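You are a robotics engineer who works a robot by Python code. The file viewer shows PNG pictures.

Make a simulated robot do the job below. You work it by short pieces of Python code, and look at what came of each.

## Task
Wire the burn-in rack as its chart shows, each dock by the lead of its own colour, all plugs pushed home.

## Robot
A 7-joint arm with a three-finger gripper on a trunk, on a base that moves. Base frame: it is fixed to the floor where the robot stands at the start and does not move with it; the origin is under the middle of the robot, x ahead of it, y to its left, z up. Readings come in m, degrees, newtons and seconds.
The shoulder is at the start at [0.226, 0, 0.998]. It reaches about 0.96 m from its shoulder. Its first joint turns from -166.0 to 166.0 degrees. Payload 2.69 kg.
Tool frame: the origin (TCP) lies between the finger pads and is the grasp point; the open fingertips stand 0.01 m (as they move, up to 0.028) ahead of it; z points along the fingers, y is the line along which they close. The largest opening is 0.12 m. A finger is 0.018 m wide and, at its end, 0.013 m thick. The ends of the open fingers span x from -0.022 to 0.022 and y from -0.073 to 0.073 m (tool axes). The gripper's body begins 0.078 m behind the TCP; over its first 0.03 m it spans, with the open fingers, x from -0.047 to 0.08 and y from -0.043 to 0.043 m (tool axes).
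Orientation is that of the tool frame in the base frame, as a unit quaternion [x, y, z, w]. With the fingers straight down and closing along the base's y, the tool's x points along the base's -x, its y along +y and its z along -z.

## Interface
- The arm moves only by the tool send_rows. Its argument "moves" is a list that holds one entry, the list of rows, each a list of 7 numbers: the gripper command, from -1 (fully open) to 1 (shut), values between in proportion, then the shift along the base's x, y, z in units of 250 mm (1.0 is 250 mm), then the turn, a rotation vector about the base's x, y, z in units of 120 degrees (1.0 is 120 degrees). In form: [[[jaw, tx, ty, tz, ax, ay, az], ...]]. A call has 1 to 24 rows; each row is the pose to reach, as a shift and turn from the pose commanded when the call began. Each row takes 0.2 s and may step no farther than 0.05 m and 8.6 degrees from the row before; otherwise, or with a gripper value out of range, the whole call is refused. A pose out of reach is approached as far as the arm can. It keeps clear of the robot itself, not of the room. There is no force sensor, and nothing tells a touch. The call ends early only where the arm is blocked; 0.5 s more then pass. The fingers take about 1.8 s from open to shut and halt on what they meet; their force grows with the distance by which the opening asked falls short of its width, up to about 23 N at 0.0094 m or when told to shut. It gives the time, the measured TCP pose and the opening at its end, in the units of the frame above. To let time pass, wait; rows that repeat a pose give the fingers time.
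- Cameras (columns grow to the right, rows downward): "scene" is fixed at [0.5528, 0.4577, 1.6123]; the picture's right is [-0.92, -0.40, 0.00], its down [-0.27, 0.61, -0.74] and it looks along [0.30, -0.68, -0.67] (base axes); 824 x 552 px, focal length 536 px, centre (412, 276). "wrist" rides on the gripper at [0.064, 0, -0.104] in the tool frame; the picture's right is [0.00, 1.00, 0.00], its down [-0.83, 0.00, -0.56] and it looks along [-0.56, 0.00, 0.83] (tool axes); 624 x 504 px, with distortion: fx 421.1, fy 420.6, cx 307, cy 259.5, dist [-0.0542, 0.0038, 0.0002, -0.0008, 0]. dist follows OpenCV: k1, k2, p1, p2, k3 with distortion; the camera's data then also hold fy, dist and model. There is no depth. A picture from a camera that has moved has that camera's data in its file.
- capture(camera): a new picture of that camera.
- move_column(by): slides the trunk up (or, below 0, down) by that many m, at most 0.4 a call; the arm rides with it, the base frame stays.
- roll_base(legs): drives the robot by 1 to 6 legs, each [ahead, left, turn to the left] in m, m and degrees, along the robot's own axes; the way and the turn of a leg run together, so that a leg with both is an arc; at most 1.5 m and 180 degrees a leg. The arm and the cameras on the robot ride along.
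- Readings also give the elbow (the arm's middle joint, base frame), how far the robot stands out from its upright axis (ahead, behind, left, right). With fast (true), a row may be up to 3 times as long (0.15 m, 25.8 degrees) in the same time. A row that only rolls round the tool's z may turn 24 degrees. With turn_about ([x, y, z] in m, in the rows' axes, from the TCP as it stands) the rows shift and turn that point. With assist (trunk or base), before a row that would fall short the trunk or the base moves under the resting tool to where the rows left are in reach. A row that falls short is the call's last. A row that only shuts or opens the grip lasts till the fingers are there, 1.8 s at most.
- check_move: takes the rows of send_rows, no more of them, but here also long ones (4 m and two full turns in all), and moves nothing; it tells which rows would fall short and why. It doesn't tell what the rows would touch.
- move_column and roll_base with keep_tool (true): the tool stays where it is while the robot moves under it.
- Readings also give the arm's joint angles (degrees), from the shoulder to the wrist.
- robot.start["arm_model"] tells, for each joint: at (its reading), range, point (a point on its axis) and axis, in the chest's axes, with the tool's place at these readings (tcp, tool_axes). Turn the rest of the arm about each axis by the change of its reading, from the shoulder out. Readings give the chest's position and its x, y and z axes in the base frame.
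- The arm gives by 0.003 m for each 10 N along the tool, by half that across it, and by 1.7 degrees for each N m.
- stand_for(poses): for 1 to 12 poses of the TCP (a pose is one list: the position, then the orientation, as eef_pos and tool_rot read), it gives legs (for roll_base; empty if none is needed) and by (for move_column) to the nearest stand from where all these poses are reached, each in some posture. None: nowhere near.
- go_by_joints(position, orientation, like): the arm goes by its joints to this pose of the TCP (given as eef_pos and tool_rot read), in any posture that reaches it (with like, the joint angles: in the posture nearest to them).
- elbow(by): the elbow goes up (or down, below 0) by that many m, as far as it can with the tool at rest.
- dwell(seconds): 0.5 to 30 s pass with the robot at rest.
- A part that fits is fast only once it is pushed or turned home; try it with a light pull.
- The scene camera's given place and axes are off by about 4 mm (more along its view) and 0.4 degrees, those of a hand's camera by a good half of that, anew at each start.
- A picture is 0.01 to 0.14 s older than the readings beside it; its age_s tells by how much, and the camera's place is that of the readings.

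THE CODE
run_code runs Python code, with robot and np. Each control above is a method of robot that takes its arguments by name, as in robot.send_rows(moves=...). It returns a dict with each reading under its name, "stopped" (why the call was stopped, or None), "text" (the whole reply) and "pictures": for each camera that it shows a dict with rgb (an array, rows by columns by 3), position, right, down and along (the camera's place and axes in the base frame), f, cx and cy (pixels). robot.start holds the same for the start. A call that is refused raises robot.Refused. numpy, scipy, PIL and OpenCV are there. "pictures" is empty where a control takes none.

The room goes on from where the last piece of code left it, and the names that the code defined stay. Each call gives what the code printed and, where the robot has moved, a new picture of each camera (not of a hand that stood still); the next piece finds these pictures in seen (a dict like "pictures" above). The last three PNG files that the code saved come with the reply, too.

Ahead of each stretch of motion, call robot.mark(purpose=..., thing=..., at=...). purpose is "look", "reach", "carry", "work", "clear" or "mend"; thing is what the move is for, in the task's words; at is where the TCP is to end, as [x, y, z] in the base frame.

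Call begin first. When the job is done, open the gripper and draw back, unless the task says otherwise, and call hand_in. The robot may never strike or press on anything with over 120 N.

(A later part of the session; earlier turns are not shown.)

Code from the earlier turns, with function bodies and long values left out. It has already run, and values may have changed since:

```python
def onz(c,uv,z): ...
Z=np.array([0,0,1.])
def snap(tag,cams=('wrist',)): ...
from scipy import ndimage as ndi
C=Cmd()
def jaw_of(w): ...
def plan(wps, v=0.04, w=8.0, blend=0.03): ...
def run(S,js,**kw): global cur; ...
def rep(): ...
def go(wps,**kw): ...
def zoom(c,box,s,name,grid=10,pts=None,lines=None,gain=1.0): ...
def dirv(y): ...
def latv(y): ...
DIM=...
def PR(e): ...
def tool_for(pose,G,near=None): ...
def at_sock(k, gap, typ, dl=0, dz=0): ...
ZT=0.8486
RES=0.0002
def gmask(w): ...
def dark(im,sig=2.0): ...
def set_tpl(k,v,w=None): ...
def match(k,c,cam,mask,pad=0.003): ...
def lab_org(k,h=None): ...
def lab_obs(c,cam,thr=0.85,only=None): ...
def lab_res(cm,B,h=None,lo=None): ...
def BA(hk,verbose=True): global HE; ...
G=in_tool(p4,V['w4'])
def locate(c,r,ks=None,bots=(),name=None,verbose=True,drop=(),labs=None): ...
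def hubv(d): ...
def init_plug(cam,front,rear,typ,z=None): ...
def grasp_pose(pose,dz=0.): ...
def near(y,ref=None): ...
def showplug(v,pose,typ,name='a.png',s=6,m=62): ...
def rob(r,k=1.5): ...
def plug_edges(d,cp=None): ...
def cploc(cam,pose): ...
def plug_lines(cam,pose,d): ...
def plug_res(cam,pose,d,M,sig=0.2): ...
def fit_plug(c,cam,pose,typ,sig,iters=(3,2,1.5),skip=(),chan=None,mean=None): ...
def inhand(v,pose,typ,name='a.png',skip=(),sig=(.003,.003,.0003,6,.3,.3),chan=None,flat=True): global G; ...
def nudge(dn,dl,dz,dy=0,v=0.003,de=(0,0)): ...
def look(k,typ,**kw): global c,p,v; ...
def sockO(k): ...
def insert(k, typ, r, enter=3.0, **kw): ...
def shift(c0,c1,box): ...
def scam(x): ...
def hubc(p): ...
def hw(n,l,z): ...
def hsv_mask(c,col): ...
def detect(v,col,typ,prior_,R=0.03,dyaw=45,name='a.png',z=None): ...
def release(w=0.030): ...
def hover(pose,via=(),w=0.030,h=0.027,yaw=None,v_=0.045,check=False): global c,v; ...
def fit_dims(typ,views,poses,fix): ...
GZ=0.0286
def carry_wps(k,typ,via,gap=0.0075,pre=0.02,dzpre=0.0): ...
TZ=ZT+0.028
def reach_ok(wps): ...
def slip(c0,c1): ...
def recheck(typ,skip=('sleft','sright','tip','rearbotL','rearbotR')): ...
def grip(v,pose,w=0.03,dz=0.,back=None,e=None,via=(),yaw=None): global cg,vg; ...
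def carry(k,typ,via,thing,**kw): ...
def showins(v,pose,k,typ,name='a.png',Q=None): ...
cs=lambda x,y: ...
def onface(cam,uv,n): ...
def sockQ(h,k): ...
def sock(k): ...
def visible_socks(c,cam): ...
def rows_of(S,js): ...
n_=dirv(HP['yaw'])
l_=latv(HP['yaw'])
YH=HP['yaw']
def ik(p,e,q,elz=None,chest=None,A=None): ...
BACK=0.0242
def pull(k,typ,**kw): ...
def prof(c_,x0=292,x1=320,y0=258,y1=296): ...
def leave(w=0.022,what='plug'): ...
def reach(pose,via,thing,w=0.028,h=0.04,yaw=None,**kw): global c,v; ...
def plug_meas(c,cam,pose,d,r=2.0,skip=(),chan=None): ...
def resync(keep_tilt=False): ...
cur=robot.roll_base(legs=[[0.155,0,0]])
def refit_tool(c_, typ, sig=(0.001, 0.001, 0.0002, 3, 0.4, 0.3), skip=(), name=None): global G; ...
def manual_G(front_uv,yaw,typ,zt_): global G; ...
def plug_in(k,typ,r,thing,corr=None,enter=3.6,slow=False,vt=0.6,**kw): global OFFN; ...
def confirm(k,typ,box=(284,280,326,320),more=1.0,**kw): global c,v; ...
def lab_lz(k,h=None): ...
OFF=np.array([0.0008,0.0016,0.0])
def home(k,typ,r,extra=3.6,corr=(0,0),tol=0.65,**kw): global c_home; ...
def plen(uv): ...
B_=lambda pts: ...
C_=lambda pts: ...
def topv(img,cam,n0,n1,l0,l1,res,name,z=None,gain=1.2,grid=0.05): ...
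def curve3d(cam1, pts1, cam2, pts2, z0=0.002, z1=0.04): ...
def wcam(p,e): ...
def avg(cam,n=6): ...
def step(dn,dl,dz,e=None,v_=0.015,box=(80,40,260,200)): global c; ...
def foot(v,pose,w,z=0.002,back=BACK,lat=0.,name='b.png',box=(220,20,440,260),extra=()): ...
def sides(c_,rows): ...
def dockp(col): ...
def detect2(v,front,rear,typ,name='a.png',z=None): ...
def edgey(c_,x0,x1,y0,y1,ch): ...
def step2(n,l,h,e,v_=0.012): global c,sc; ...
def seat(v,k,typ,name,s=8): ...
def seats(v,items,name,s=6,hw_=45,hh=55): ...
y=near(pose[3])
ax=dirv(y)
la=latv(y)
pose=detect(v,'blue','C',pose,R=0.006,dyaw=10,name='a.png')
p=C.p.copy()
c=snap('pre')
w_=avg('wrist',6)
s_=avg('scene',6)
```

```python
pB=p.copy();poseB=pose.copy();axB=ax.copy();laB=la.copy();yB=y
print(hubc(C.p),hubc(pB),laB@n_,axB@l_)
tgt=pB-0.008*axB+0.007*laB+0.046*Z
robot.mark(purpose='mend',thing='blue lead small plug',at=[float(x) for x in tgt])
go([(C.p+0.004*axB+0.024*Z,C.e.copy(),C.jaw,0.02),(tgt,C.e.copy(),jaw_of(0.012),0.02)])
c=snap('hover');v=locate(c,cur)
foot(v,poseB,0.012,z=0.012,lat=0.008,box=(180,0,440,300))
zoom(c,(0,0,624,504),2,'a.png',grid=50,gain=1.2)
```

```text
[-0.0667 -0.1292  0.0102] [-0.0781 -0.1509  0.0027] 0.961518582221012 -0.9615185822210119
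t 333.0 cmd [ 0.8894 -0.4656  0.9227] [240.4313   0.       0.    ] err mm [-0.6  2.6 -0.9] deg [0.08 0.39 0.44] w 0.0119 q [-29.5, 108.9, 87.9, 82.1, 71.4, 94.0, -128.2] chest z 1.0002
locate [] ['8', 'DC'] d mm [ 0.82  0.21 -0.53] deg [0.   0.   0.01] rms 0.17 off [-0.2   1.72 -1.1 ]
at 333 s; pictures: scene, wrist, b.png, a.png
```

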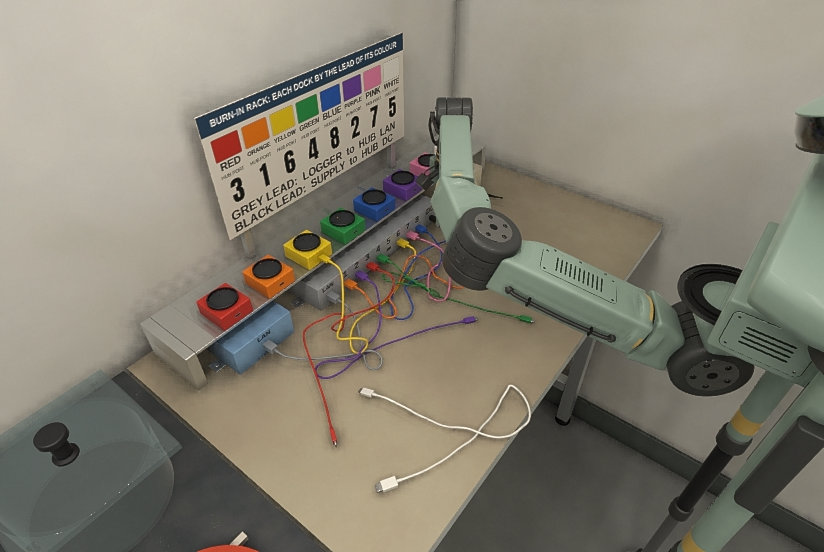

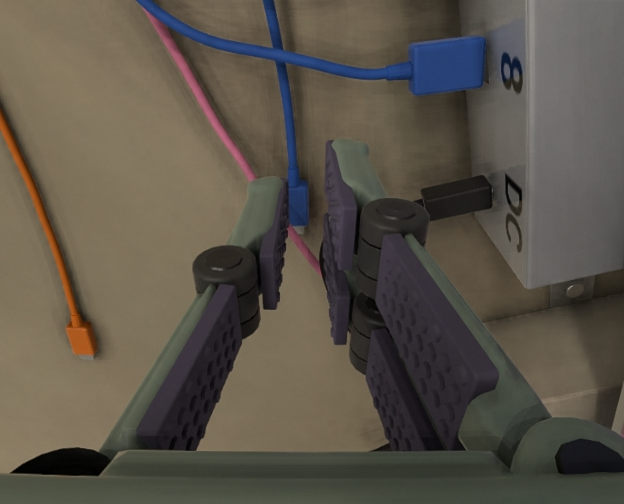

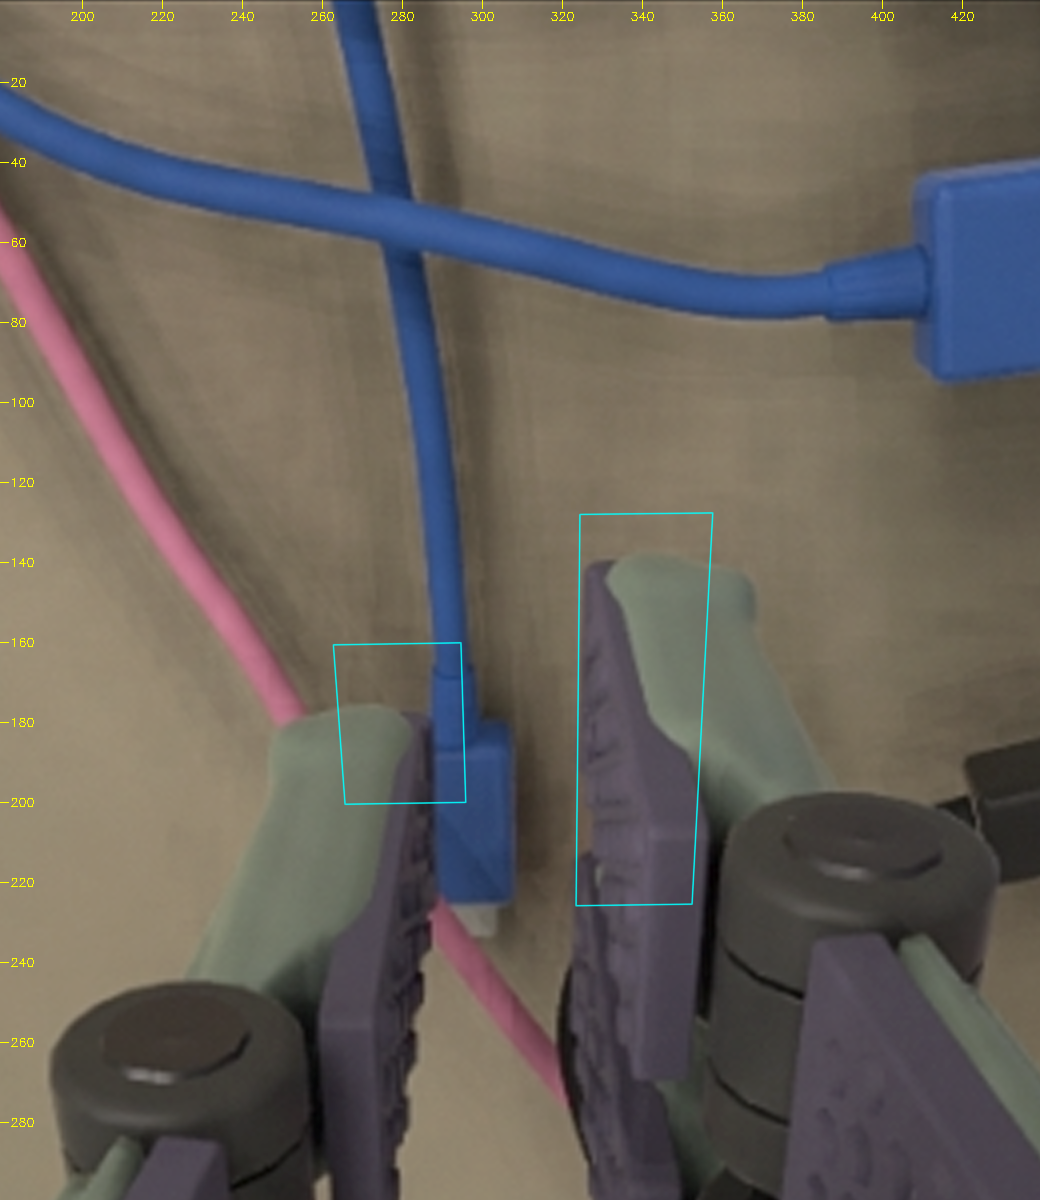

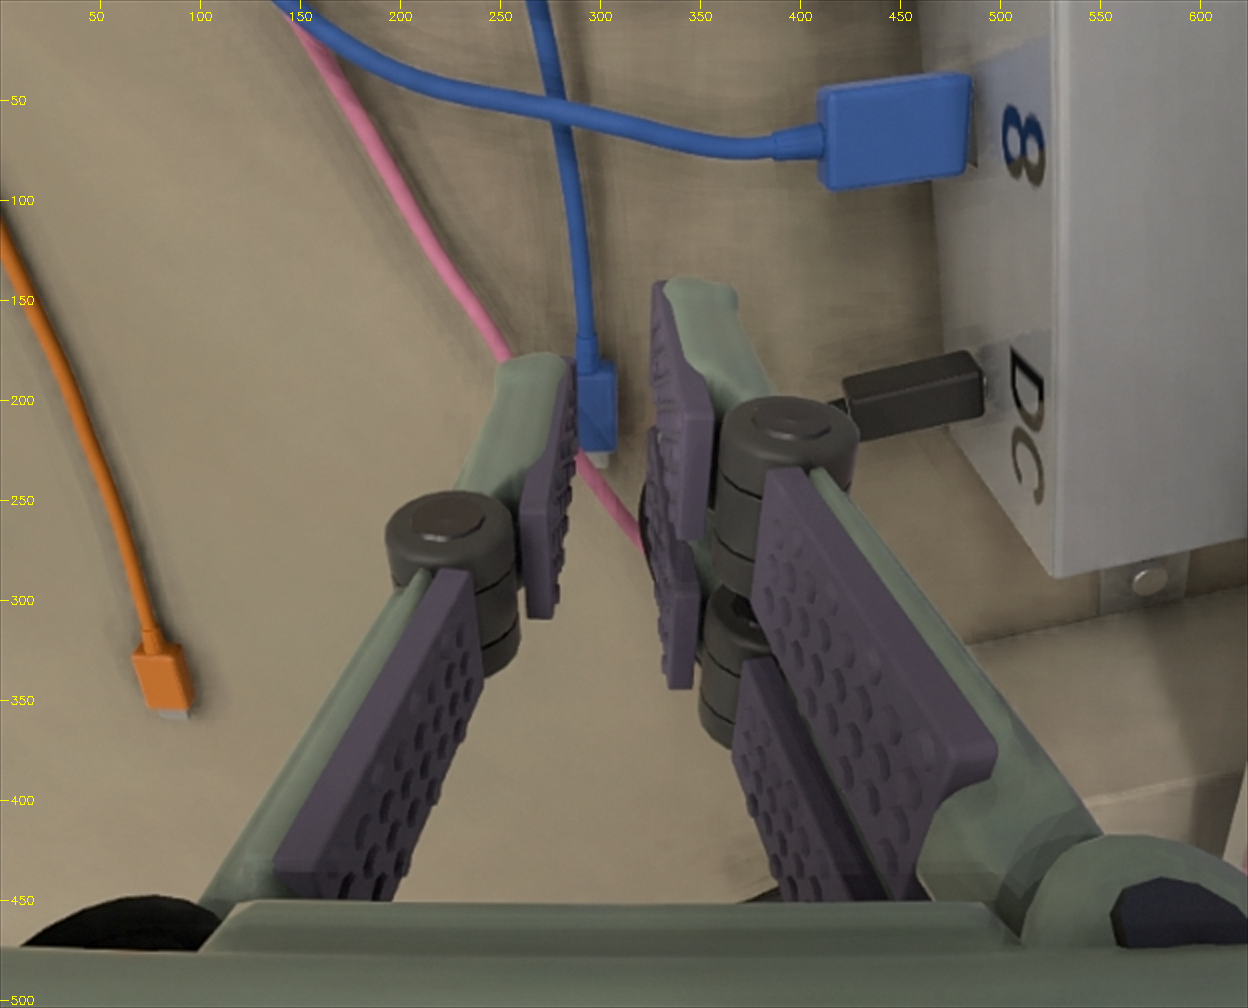

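```python
w_=avg('wrist',8);img=w_['rgb'].astype(float)
def prof(img,uv,t,chan,half=12):
    t=np.array(t,float);t/=np.linalg.norm(t);nrm=np.array([t[1],-t[0]])
    s=np.arange(-half,half+.01,0.1);acc=0
    for a in np.linspace(-3,3,7):
        P_=np.array(uv)+a*t+s[:,None]*nrm
        acc=acc+ndi.map_coordinates(chan,[P_[:,1],P_[:,0]],order=1)
    acc/=7;b=(acc[:15].mean()+acc[-15:].mean())/2;m=np.percentile(acc,85)
    ins=acc>(b+m)/2;i0=np.argmax(ins);i1=len(ins)-1-np.argmax(ins[::-1])
    return np.array(uv)+(s[i0]+s[i1])/2*nrm,s[i1]-s[i0],nrm
S_=img.sum(2);chp=(img[...,0]-img[...,1])/S_;chb=(img[...,2]-img[...,0])/S_;cho=(img[...,0]-img[...,2])/S_
def width_at(uv,wd,nrm,z):
    q=onz(v['cam'],[uv-nrm*wd/2,uv+nrm*wd/2,uv],ZT+z);o=v['cam'][0] if not isinstance(v['cam'],dict) else v['cam']['position']
    a=q[0]-o;b=q[1]-o;ang=np.arccos(a@b/np.linalg.norm(a)/np.linalg.norm(b));return ang*np.linalg.norm(q[2]-o),q[2]
print(type(v['cam']))
for uv,t in [((286,100),(.12,1)),((290,140),(.05,1)),((272,20),(.2,1))]:
    u,wd,nr=prof(img,uv,t,chb);d,q=width_at(u,wd,nr,0.002);print('blue',u.round(1),round(wd,2),round(d*1e3,2),hubc(q))
for uv,t in [((165,40),(.55,1)),((188,80),(.5,1)),((210,120),(.6,1)),((240,163),(.7,1)),((304,250),(.7,1))]:
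    u,wd,nr=prof(img,uv,t,chp)
    print('pink',u.round(1),round(wd,2))
    for z in (0.002,0.01,0.02,0.03):
        d,q=width_at(u,wd,nr,z);print('    z',z,round(d*1e3,2),hubc(q)[:2])
```

```text
code190:12: RuntimeWarning: invalid value encountered in divide
  S_=img.sum(2);chp=(img[...,0]-img[...,1])/S_;chb=(img[...,2]-img[...,0])/S_;cho=(img[...,0]-img[...,2])/S_
<class 'dict'>
blue [286.3 100. ] 9.0 3.6 [-0.07   -0.1185 -0.0234]
blue [290.6 140. ] 8.5 3.58 [-0.0731 -0.1347 -0.0234]
blue [272.  20.] 10.0 3.65 [-0.0666 -0.0897 -0.0234]
pink [167.4  38.7] 10.6
    z 0.002 3.96 [-0.1061 -0.0847]
    z 0.01 3.78 [-0.1037 -0.0845]
    z 0.02 3.55 [-0.1006 -0.0843]
    z 0.03 3.32 [-0.0975 -0.0841]
pink [190.6  78.7] 10.1
    z 0.002 3.94 [-0.1036 -0.1004]
    z 0.01 3.76 [-0.1012 -0.0995]
    z 0.02 3.53 [-0.0983 -0.0984]
    z 0.03 3.31 [-0.0953 -0.0973]
pink [212.9 118.3] 9.5
    z 0.002 3.89 [-0.1011 -0.1172]
    z 0.01 3.71 [-0.0989 -0.1155]
    z 0.02 3.49 [-0.0961 -0.1135]
    z 0.03 3.27 [-0.0933 -0.1114]
pink [242.  161.6] 9.0
    z 0.002 3.9 [-0.0961 -0.1381]
    z 0.01 3.72 [-0.0941 -0.1354]
    z 0.02 3.5 [-0.0916 -0.1322]
    z 0.03 3.27 [-0.0891 -0.1289]
pink [304.5 249.7] 8.1
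    z 0.002 3.99 [-0.0826 -0.1892]
    z 0.01 3.81 [-0.0812 -0.1843]
    z 0.02 3.58 [-0.0794 -0.178 ]
    z 0.03 3.35 [-0.0777 -0.1718]
at 333 s; pictures: none, as the robot has not moved
```

```python
print(DIM['C'],BACK,GZ)
poseB=detect(v,'blue','C',poseB,R=0.008,dyaw=10,name='c.png') if False else poseB
off=v['p']-C.p;print(off)
g0=grasp_pose(poseB,-0.0008);print(g0-off-pB)
t1=g0-off-0.014*axB+0.0095*laB
robot.mark(purpose='reach',thing='blue lead small plug',at=[float(x) for x in g0])
go([(t1+0.026*Z,C.e.copy(),jaw_of(0.006),0.012),(t1+0.009*Z,C.e.copy(),jaw_of(0.006),0.01)])
c=snap('hover');v=locate(c,cur)
foot(v,poseB,0.022,z=0.002,lat=0.0,box=(180,60,440,360))
```

```text
{'L': 0.020791809256535548, 'W': 0.012404817133323268, 'H': 0.00650071817211814, 'sl': 0.006178868049567847, 'sw': 0.00825081140868492, 'sh': 0.00249816350149077} 0.0242 0.0286
[ 0.0002  0.0017 -0.0011]
[0.0014 0.0006 0.0008]
t 334.3 cmd [ 0.896  -0.4611  0.8865] [240.4313   0.       0.    ] err mm [-0.4  1.9  0. ] deg [0.08 0.39 0.44] w 0.0064 q [-30.1, 106.4, 90.3, 83.2, 73.6, 91.1, -127.9] chest z 1.0002
locate [] ['8', 'DC'] d mm [ 0.53 -0.3  -0.07] deg [ 0. -0. -0.] rms 0.09 off [ 0.06  1.01 -0.12]
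at 334 s; pictures: scene, wrist, b.png
```

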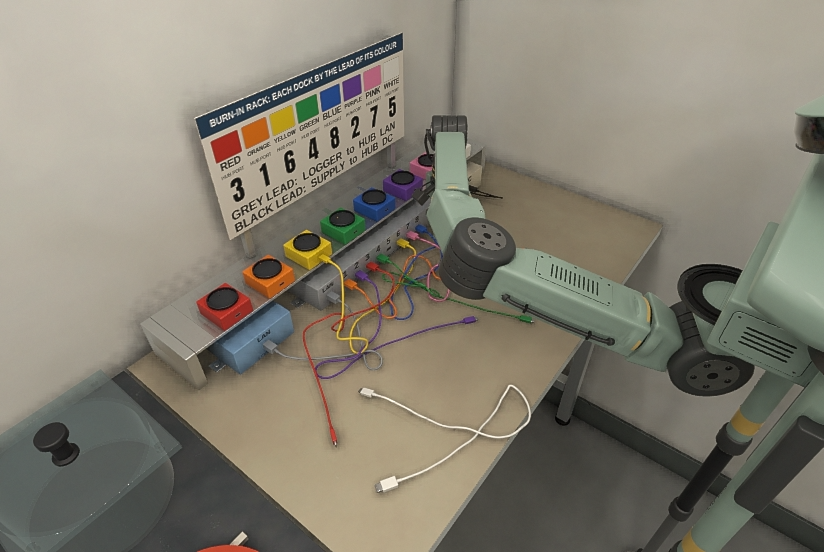

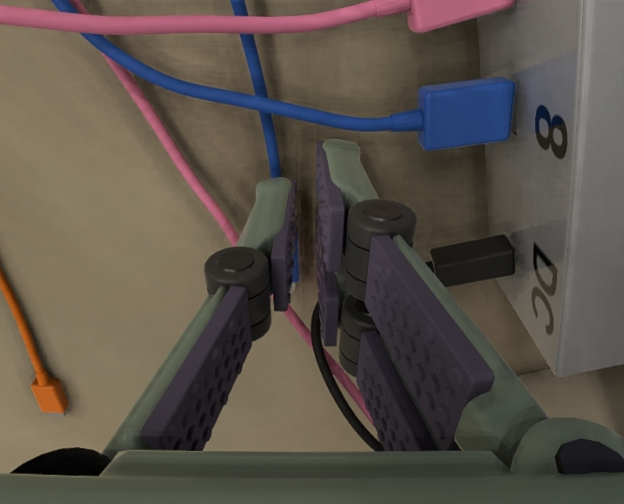

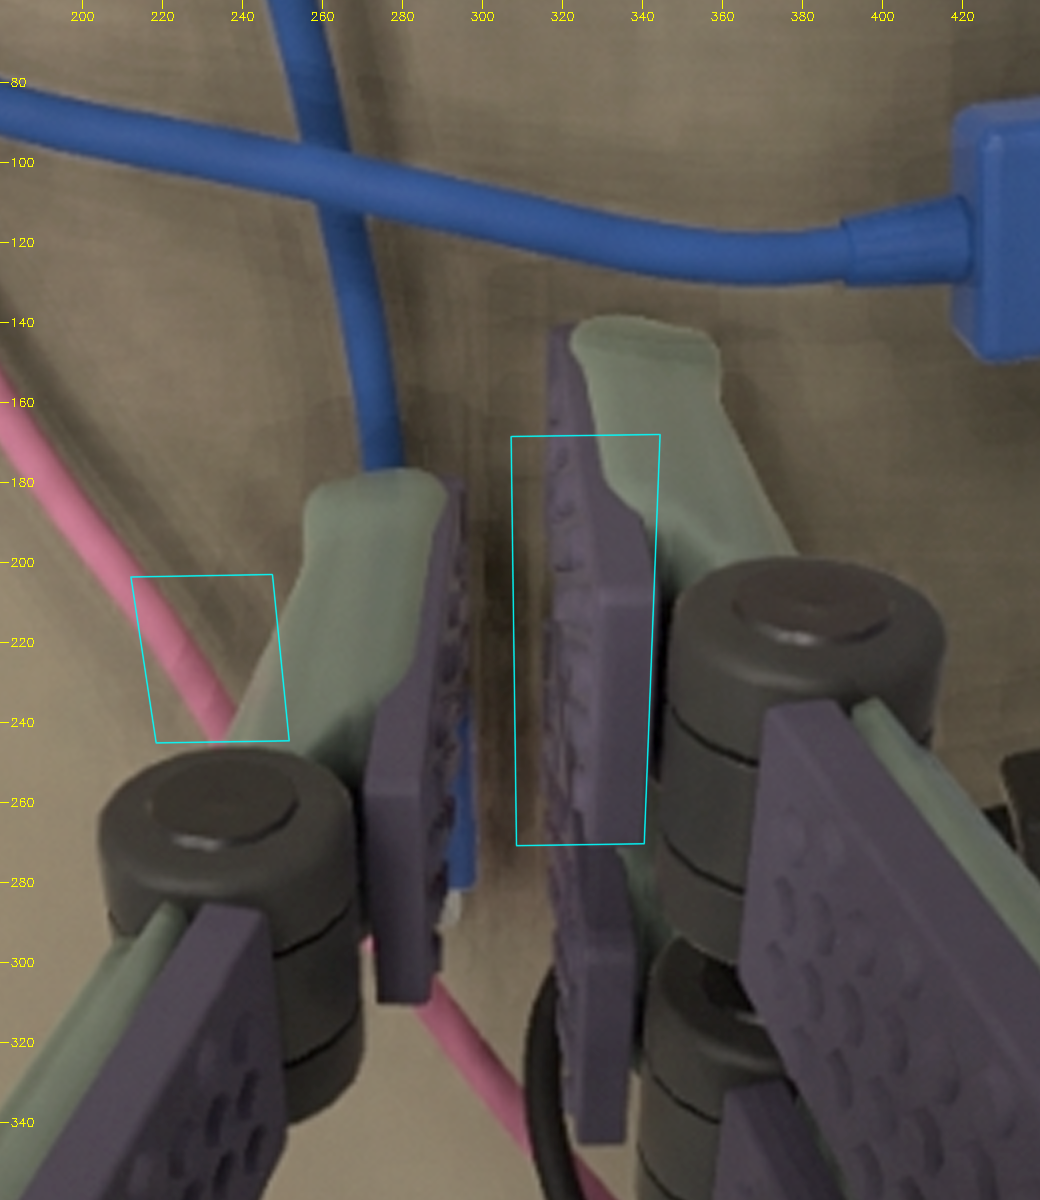

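```python
off=0.5*(v['p']-C.p)+0.5*OFF;print(off)
g1=g0-off
j=jaw_of(0.021)
go([(g1-0.014*axB+0.0075*Z,C.e.copy(),j,0.006),(g1-0.013*axB+0.0015*Z,C.e.copy(),j,0.006),(g1+0.0008*Z,C.e.copy(),j,0.008)])
c=snap('hover');v=locate(c,cur)
print(v['p']-g0)
foot(v,poseB,0.021,z=0.002,lat=0.0,box=(180,60,440,360))
```

```text
[ 0.0005  0.0013 -0.0001]
t 335.9 cmd [ 0.8805 -0.4681  0.8773] [240.4313   0.       0.    ] err mm [0.6 3.7 3.5] deg [0.14 0.02 0.26] w 0.0221 q [-30.2, 106.5, 90.5, 86.0, 73.8, 90.4, -130.5] chest z 1.0003
locate [] ['DC'] d mm [-0.    0.57 -0.63] deg [0. 0. 0.] rms 0.06 off [0.6  4.33 3.55]
[0.0011 0.0028 0.0044]
at 336 s; pictures: scene, wrist, b.png
```

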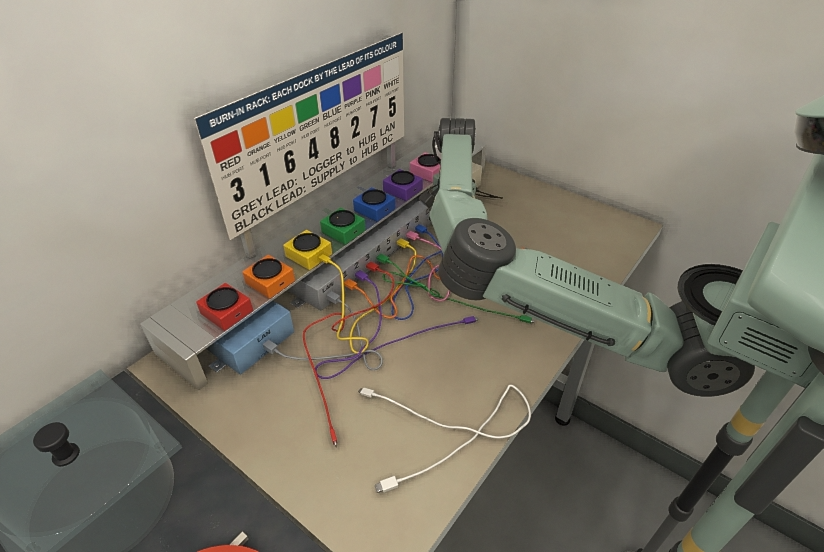

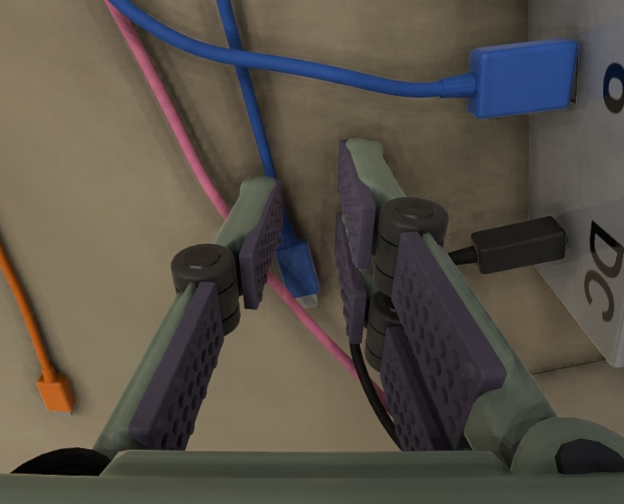

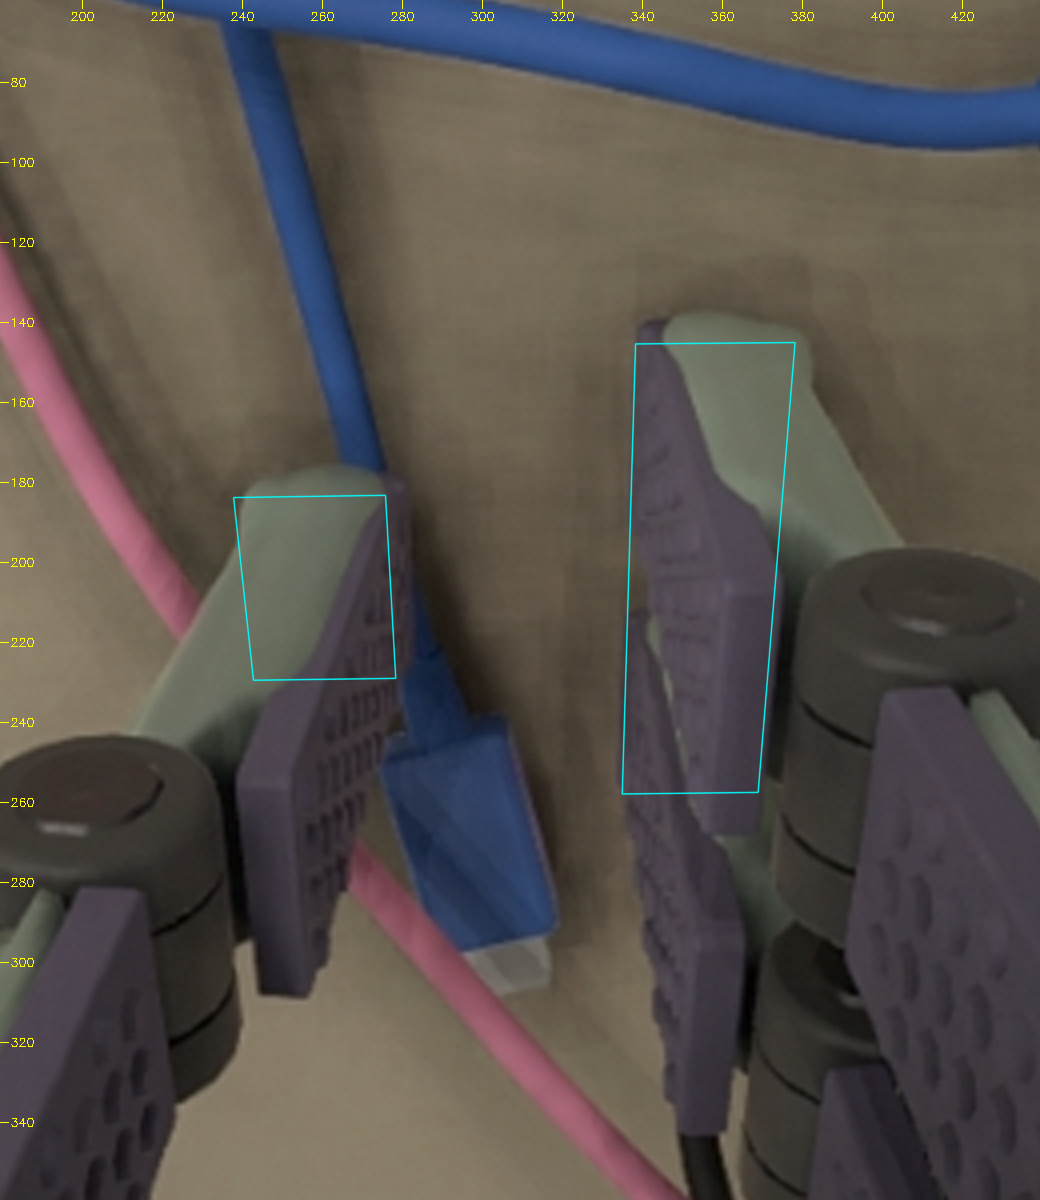

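```python
robot.mark(purpose='mend',thing='blue lead small plug',at=[float(x) for x in C.p+0.008*Z])
go([(C.p+0.008*Z-0.002*axB,C.e.copy(),C.jaw,0.008)])
c=snap('hover');v=locate(c,cur)
pr=init_plug(v['cam'],(302,292),(290,243),'C');print(pr)
pose=detect(v,'blue','C',pr,R=0.01,dyaw=20,name='c.png')
foot(v,pose,0.023,z=0.002,lat=0.0,box=(180,60,440,360))
print((v['p'][2]-ZT-0.028)*1e3)
```

```text
t 336.6 cmd [ 0.8814 -0.4664  0.8853] [240.4313   0.       0.    ] err mm [ 0.2  0.5 -0.3] deg [-0.02  0.39  0.44] w 0.0214 q [-30.3, 106.8, 90.1, 85.9, 73.2, 90.6, -130.3] chest z 1.0001
locate [] ['8', 'DC'] d mm [ 0.33 -0.03 -0.14] deg [-0.01  0.    0.02] rms 0.32 off [ 0.3   0.46 -0.47]
[   0.8609   -0.4998    0.8521 -108.8811    0.        0.    ]
detect blue C score 1.02 [   0.8624   -0.4983    0.852  -103.2692   -0.065     0.016 ] fit 1.59 hub [-0.0877 -0.1833]
8.190185151977582
at 337 s; pictures: scene, wrist, c.png, b.png
```

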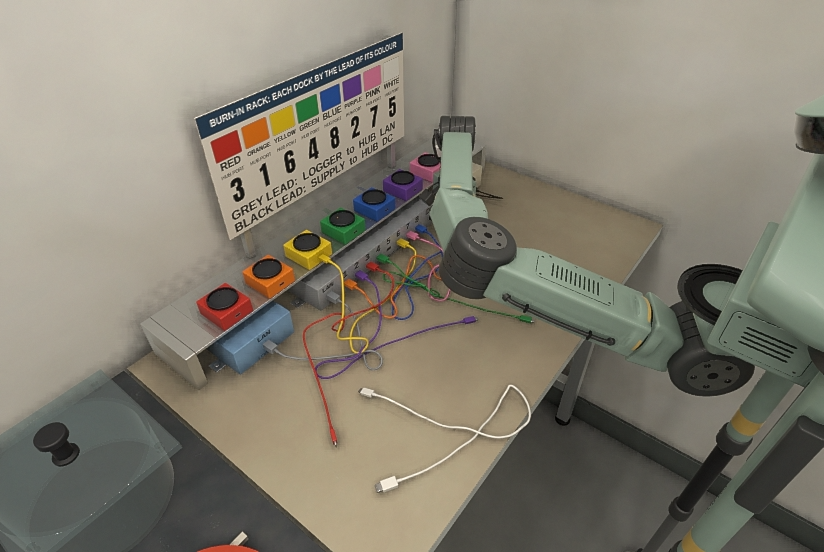

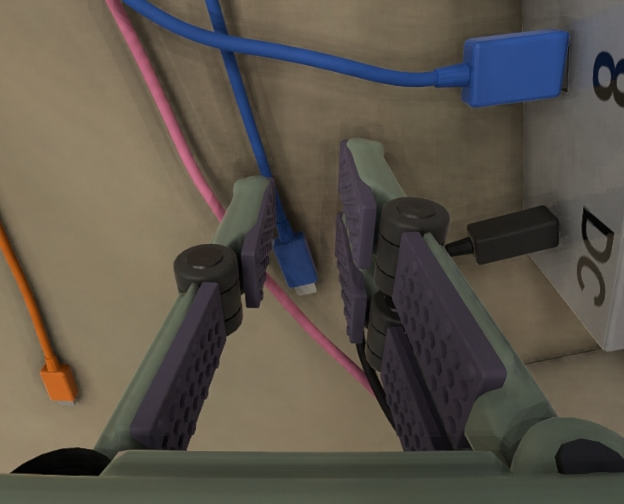

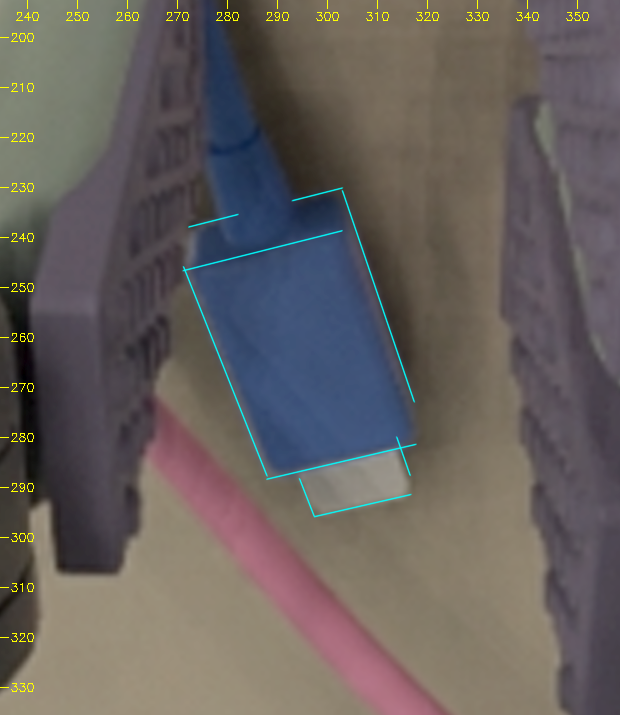

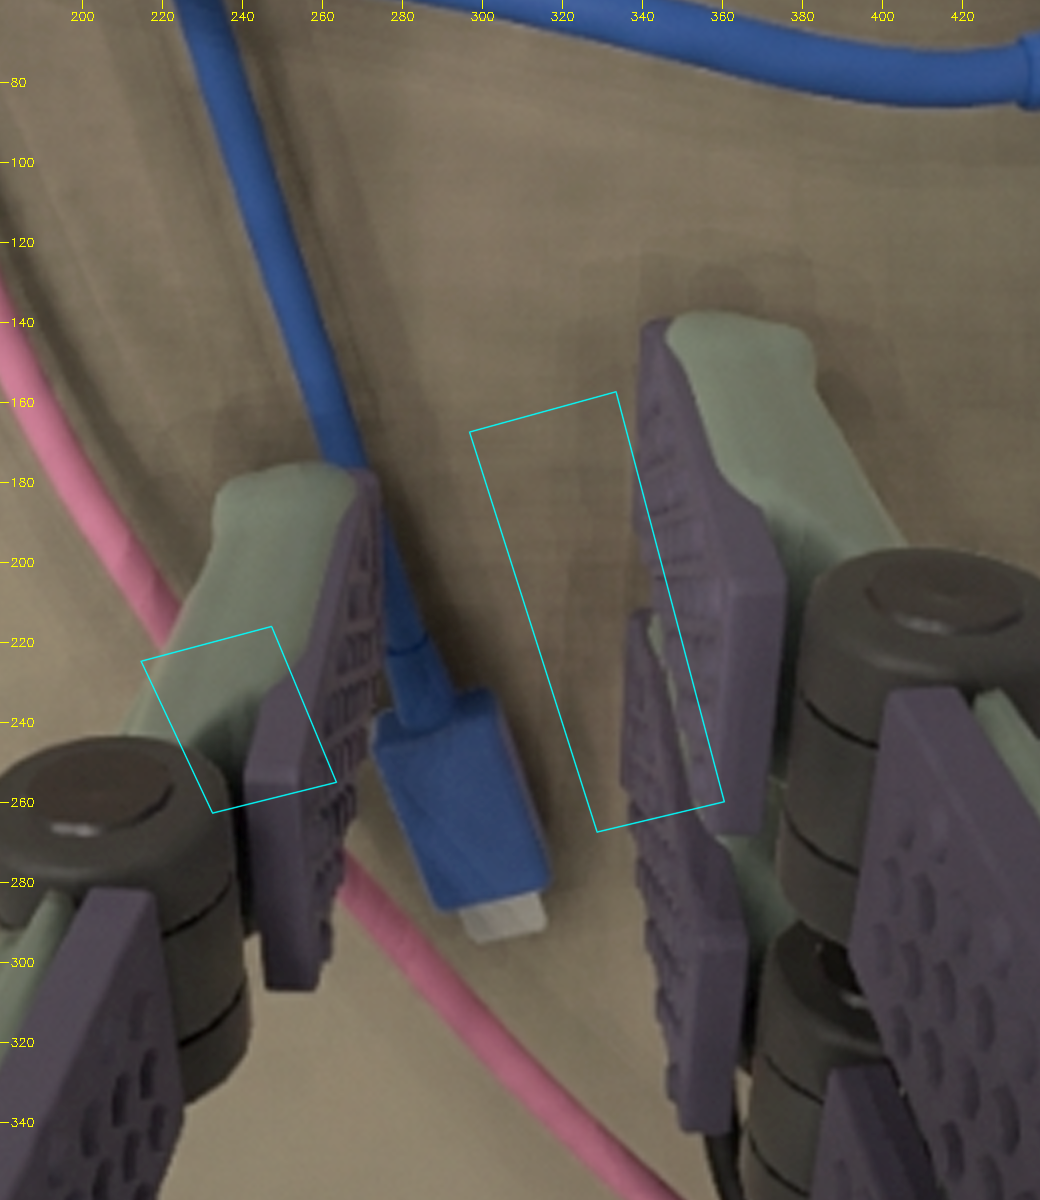

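```python
yB=pose[3]+360-1.5;axB=dirv(yB);laB=latv(yB)
off=0.5*(v['p']-C.p)+0.5*OFF;g0=grasp_pose(pose,-0.0008);g1=g0-off
t2=g1.copy();t2[2]=C.p[2];d=t2-C.p;print(d@axB,d@laB)
t1=t2-0.8*(d@axB)*axB
robot.mark(purpose='reach',thing='blue lead small plug',at=[float(x) for x in g0])
go([(t1,[yB-6,0,0],jaw_of(0.022),0.006),(t2,[yB,0,0],jaw_of(0.022),0.008)])
c=snap('hover');v=locate(c,cur)
pose=detect(v,'blue','C',pose,R=0.01,dyaw=20,name='c.png')
foot(v,pose,0.022,z=0.002,lat=0.0,box=(180,60,440,360))
print((v['p']-grasp_pose(pose,-0.0008))@np.array([axB,laB,Z]).T*1e3)
```

```text
0.01267350508529405 -0.011265842718494935
t 337.9 cmd [ 0.8673 -0.4758  0.8853] [255.2308   0.       0.    ] err mm [ 1.5  2.1 -0.9] deg [-0.19  0.19  0.43] w 0.0214 q [-29.9, 108.3, 91.2, 87.9, 71.9, 89.0, -147.0] chest z 1.0002
locate [] ['DC'] d mm [ 0.46  0.31 -0.01] deg [-0.  0.  0.] rms 0.05 off [ 1.06  2.3  -0.56]
detect blue C score 1.03 [   0.862    -0.4981    0.8521 -104.7258    0.147    -0.0081] fit 1.24 hub [-0.0881 -0.1832]
[-1.0896  0.4594  8.2961]
at 338 s; pictures: scene, wrist, c.png, b.png
```

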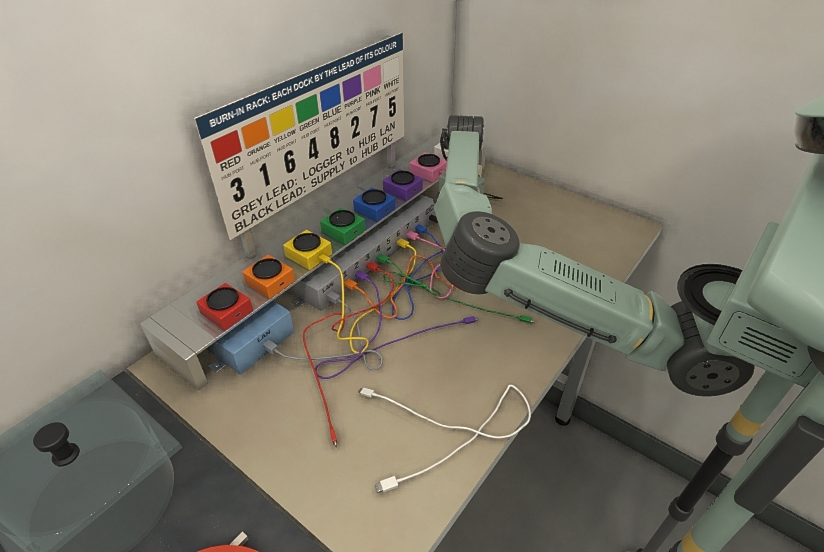

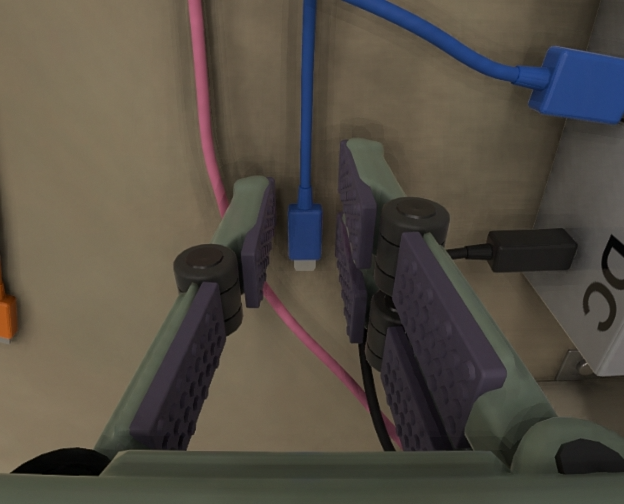

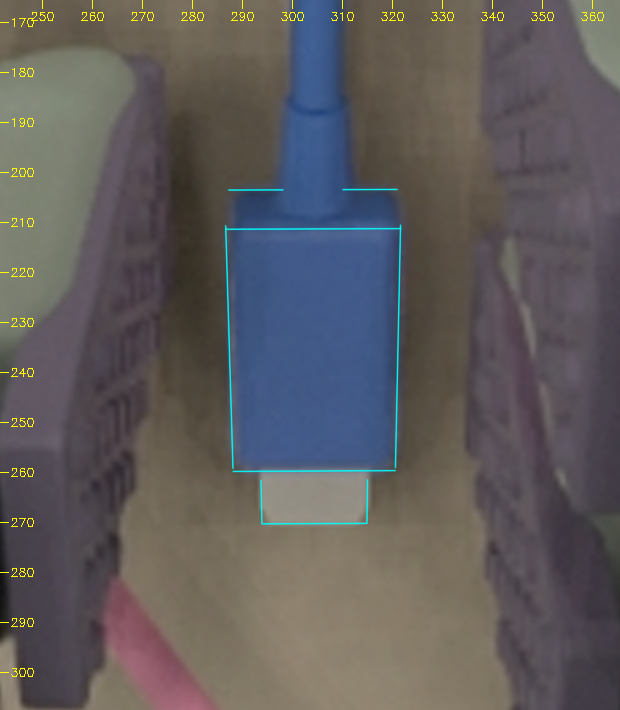

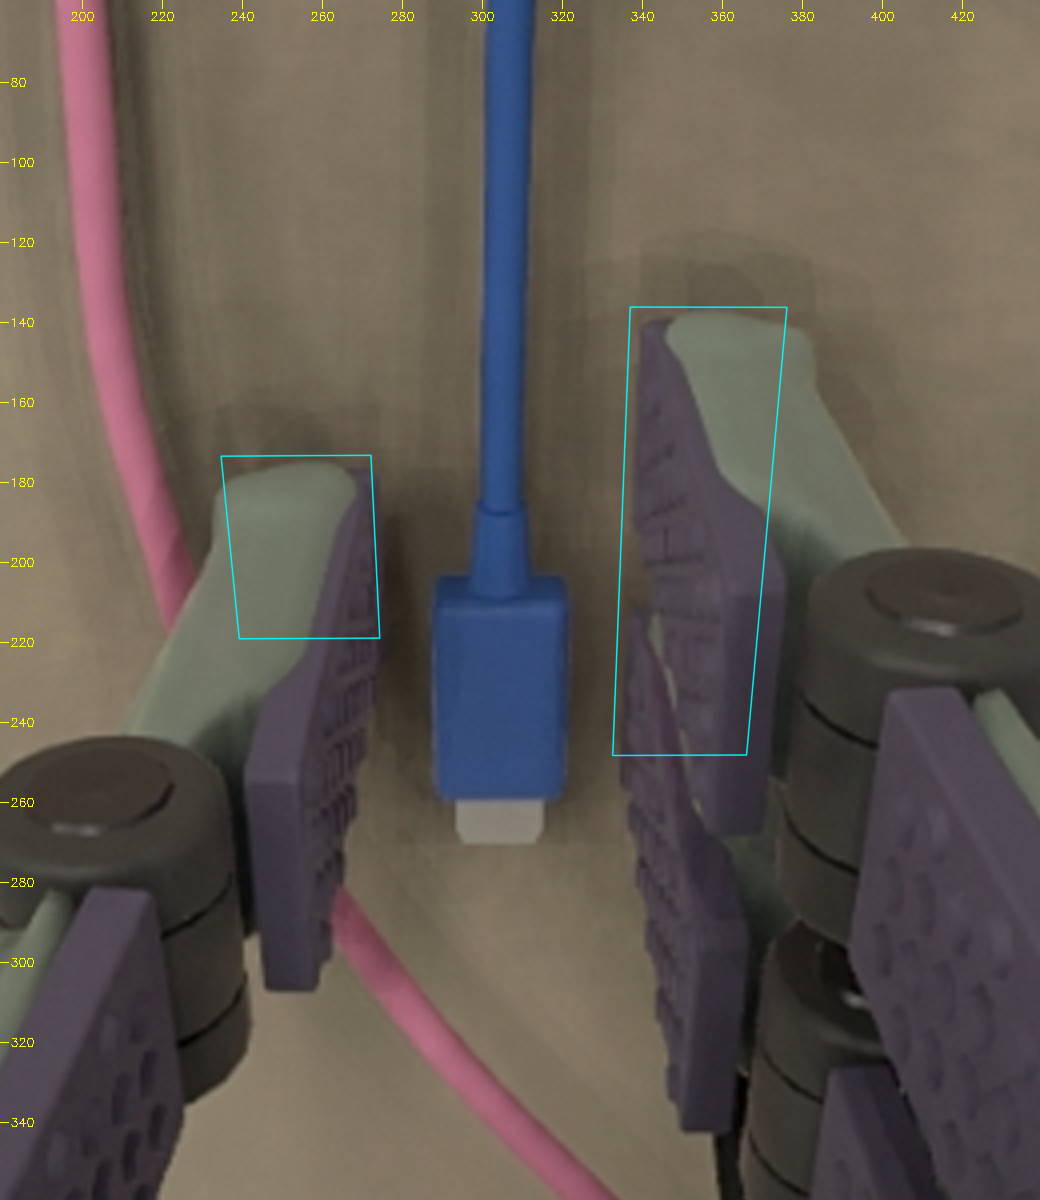

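```python
d=grasp_pose(pose,-0.0008)-v['p'];d[:2]*=0.6
S,js=plan([(C.p+d,C.e.copy(),C.jaw,0.008)]);S=np.vstack([S,S[-1]]);js=js+[1.0]
run(S,js);rep();cg=snap('grip');vg=locate(cg,cur)
pz=inhand(vg,pose,'C','b.png')
```

```text
t 339.5 cmd [ 0.8669 -0.4763  0.877 ] [255.2308   0.       0.    ] err mm [1.3 1.9 1.3] deg [-0.19  0.33  0.62] w 0.0129 q [-29.9, 107.8, 91.6, 88.4, 72.4, 88.4, -147.3] chest z 1.0002
locate [] [] d mm [0. 0. 0.] deg [0. 0. 0.] rms 0.0 off [0.76 1.75 1.64]
in hand [-24.8   -0.18  26.64] ypr [ 0.17 -0.32 -0.63] z 0.0035 fit 1.23
at 340 s; pictures: scene, wrist, b.png
```

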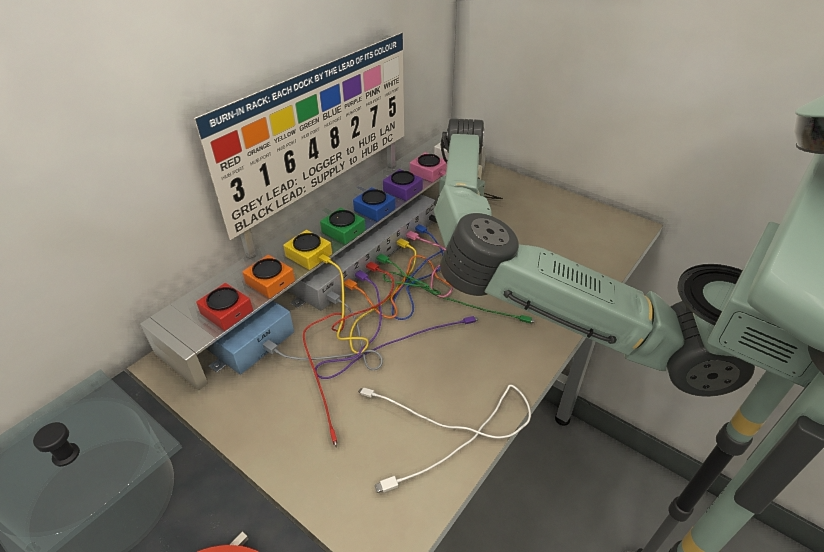

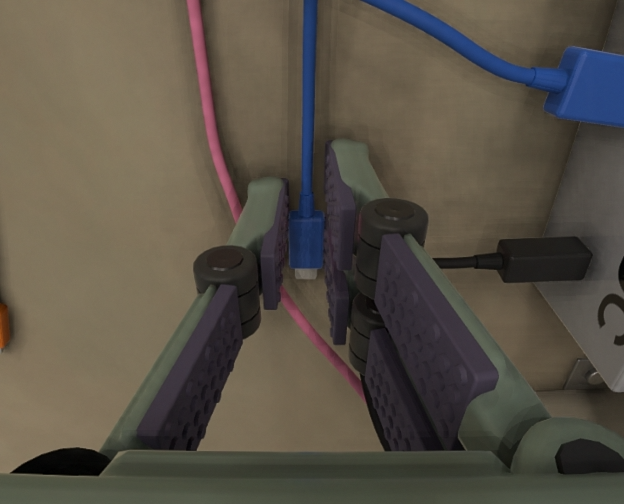

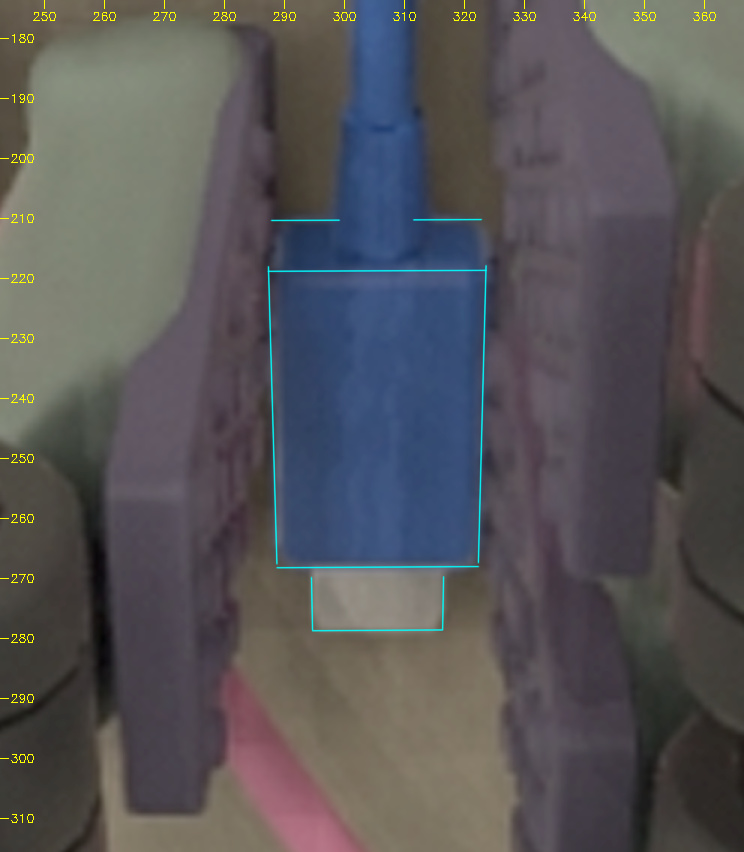

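```python
print(hubc(v['p']),[hubc(q)[:2] for q in onz(vg['cam'],[(283,292),(310,335),(345,375)],ZT+0.014)])
print(hw(0,0,0),TZ)
kB='blue';print([k for k in RES.keys()] if isinstance(RES,dict) else RES)
wp=[(C.p-0.012*axB+0.006*laB+0.005*Z,[yB,0,0],1,0.01),(C.p-0.014*axB+0.007*laB+0.045*Z,[yB,0,0],1,0.025),(hw(-0.092,-0.128,TZ+0.10),[222,0,0],1,0.035)]
print(reach_ok(wp))
pc_=tool_for(at_sock('blue',0.0075,'C'),G,YH)[0];print(hubc(pc_))
```

```text
[-0.0872 -0.1579  0.0107] [array([-0.0965, -0.1892]), array([-0.0871, -0.2109]), array([-0.0726, -0.2348])]
[ 0.9908 -0.3408  0.    ] 0.8766
0.0002
True
[-0.0086 -0.0498  0.0982]
at 340 s; pictures: scene, wrist
```

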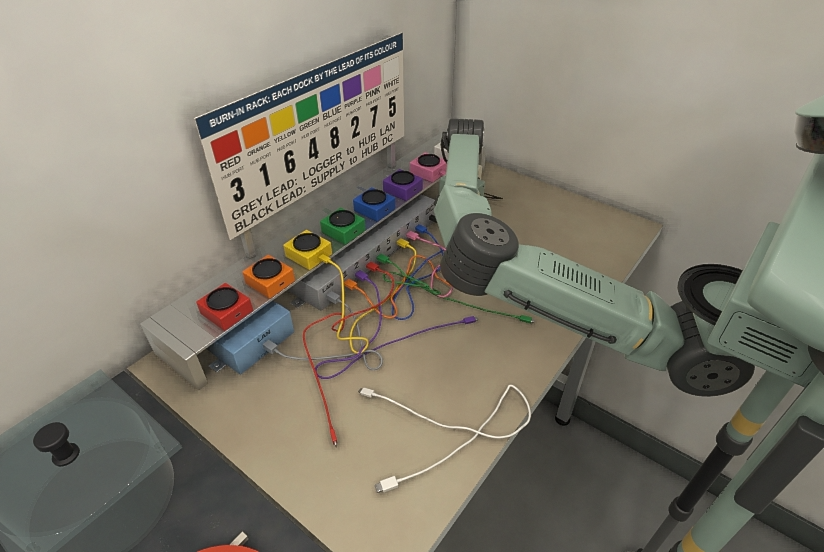

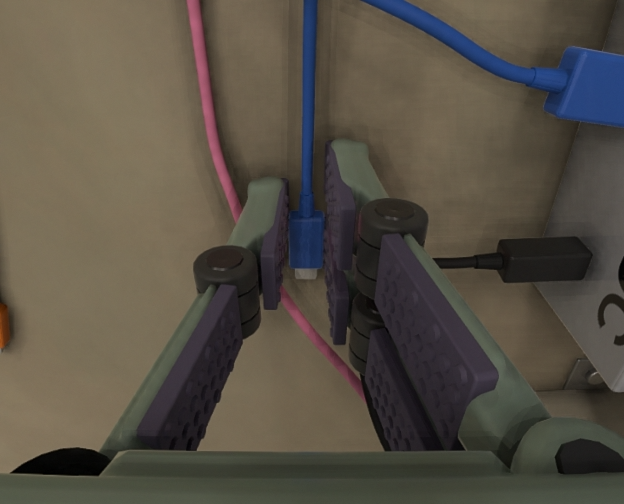

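```python
robot.mark(purpose='carry',thing='blue lead small plug',at=[float(x) for x in pc_])
wp=[(C.p-0.009*axB+0.005*laB+0.005*Z,[yB,0,0],1,0.01),(C.p-0.010*axB+0.006*laB+0.034*Z,[yB,0,0],1,0.02),(hw(-0.112,-0.205,TZ+0.07),[215,0,0],1,0.035)]
print(reach_ok(wp))
go(wp,v=0.046,w=8.3)
c=snap('x');s_=avg('scene',4);zoom(s_,(300,150,560,350),4,'c.png',grid=20,gain=1.2)
```

```text
True
t 341.7 cmd [ 0.8337 -0.5137  0.9466] [215.   0.   0.] err mm [1.8 1.  0.7] deg [0.17 0.25 0.4 ] w 0.0129 q [-24.7, 110.4, 84.5, 85.3, 70.0, 96.3, -112.1] chest z 1.0002
at 342 s; pictures: scene, wrist, c.png
```

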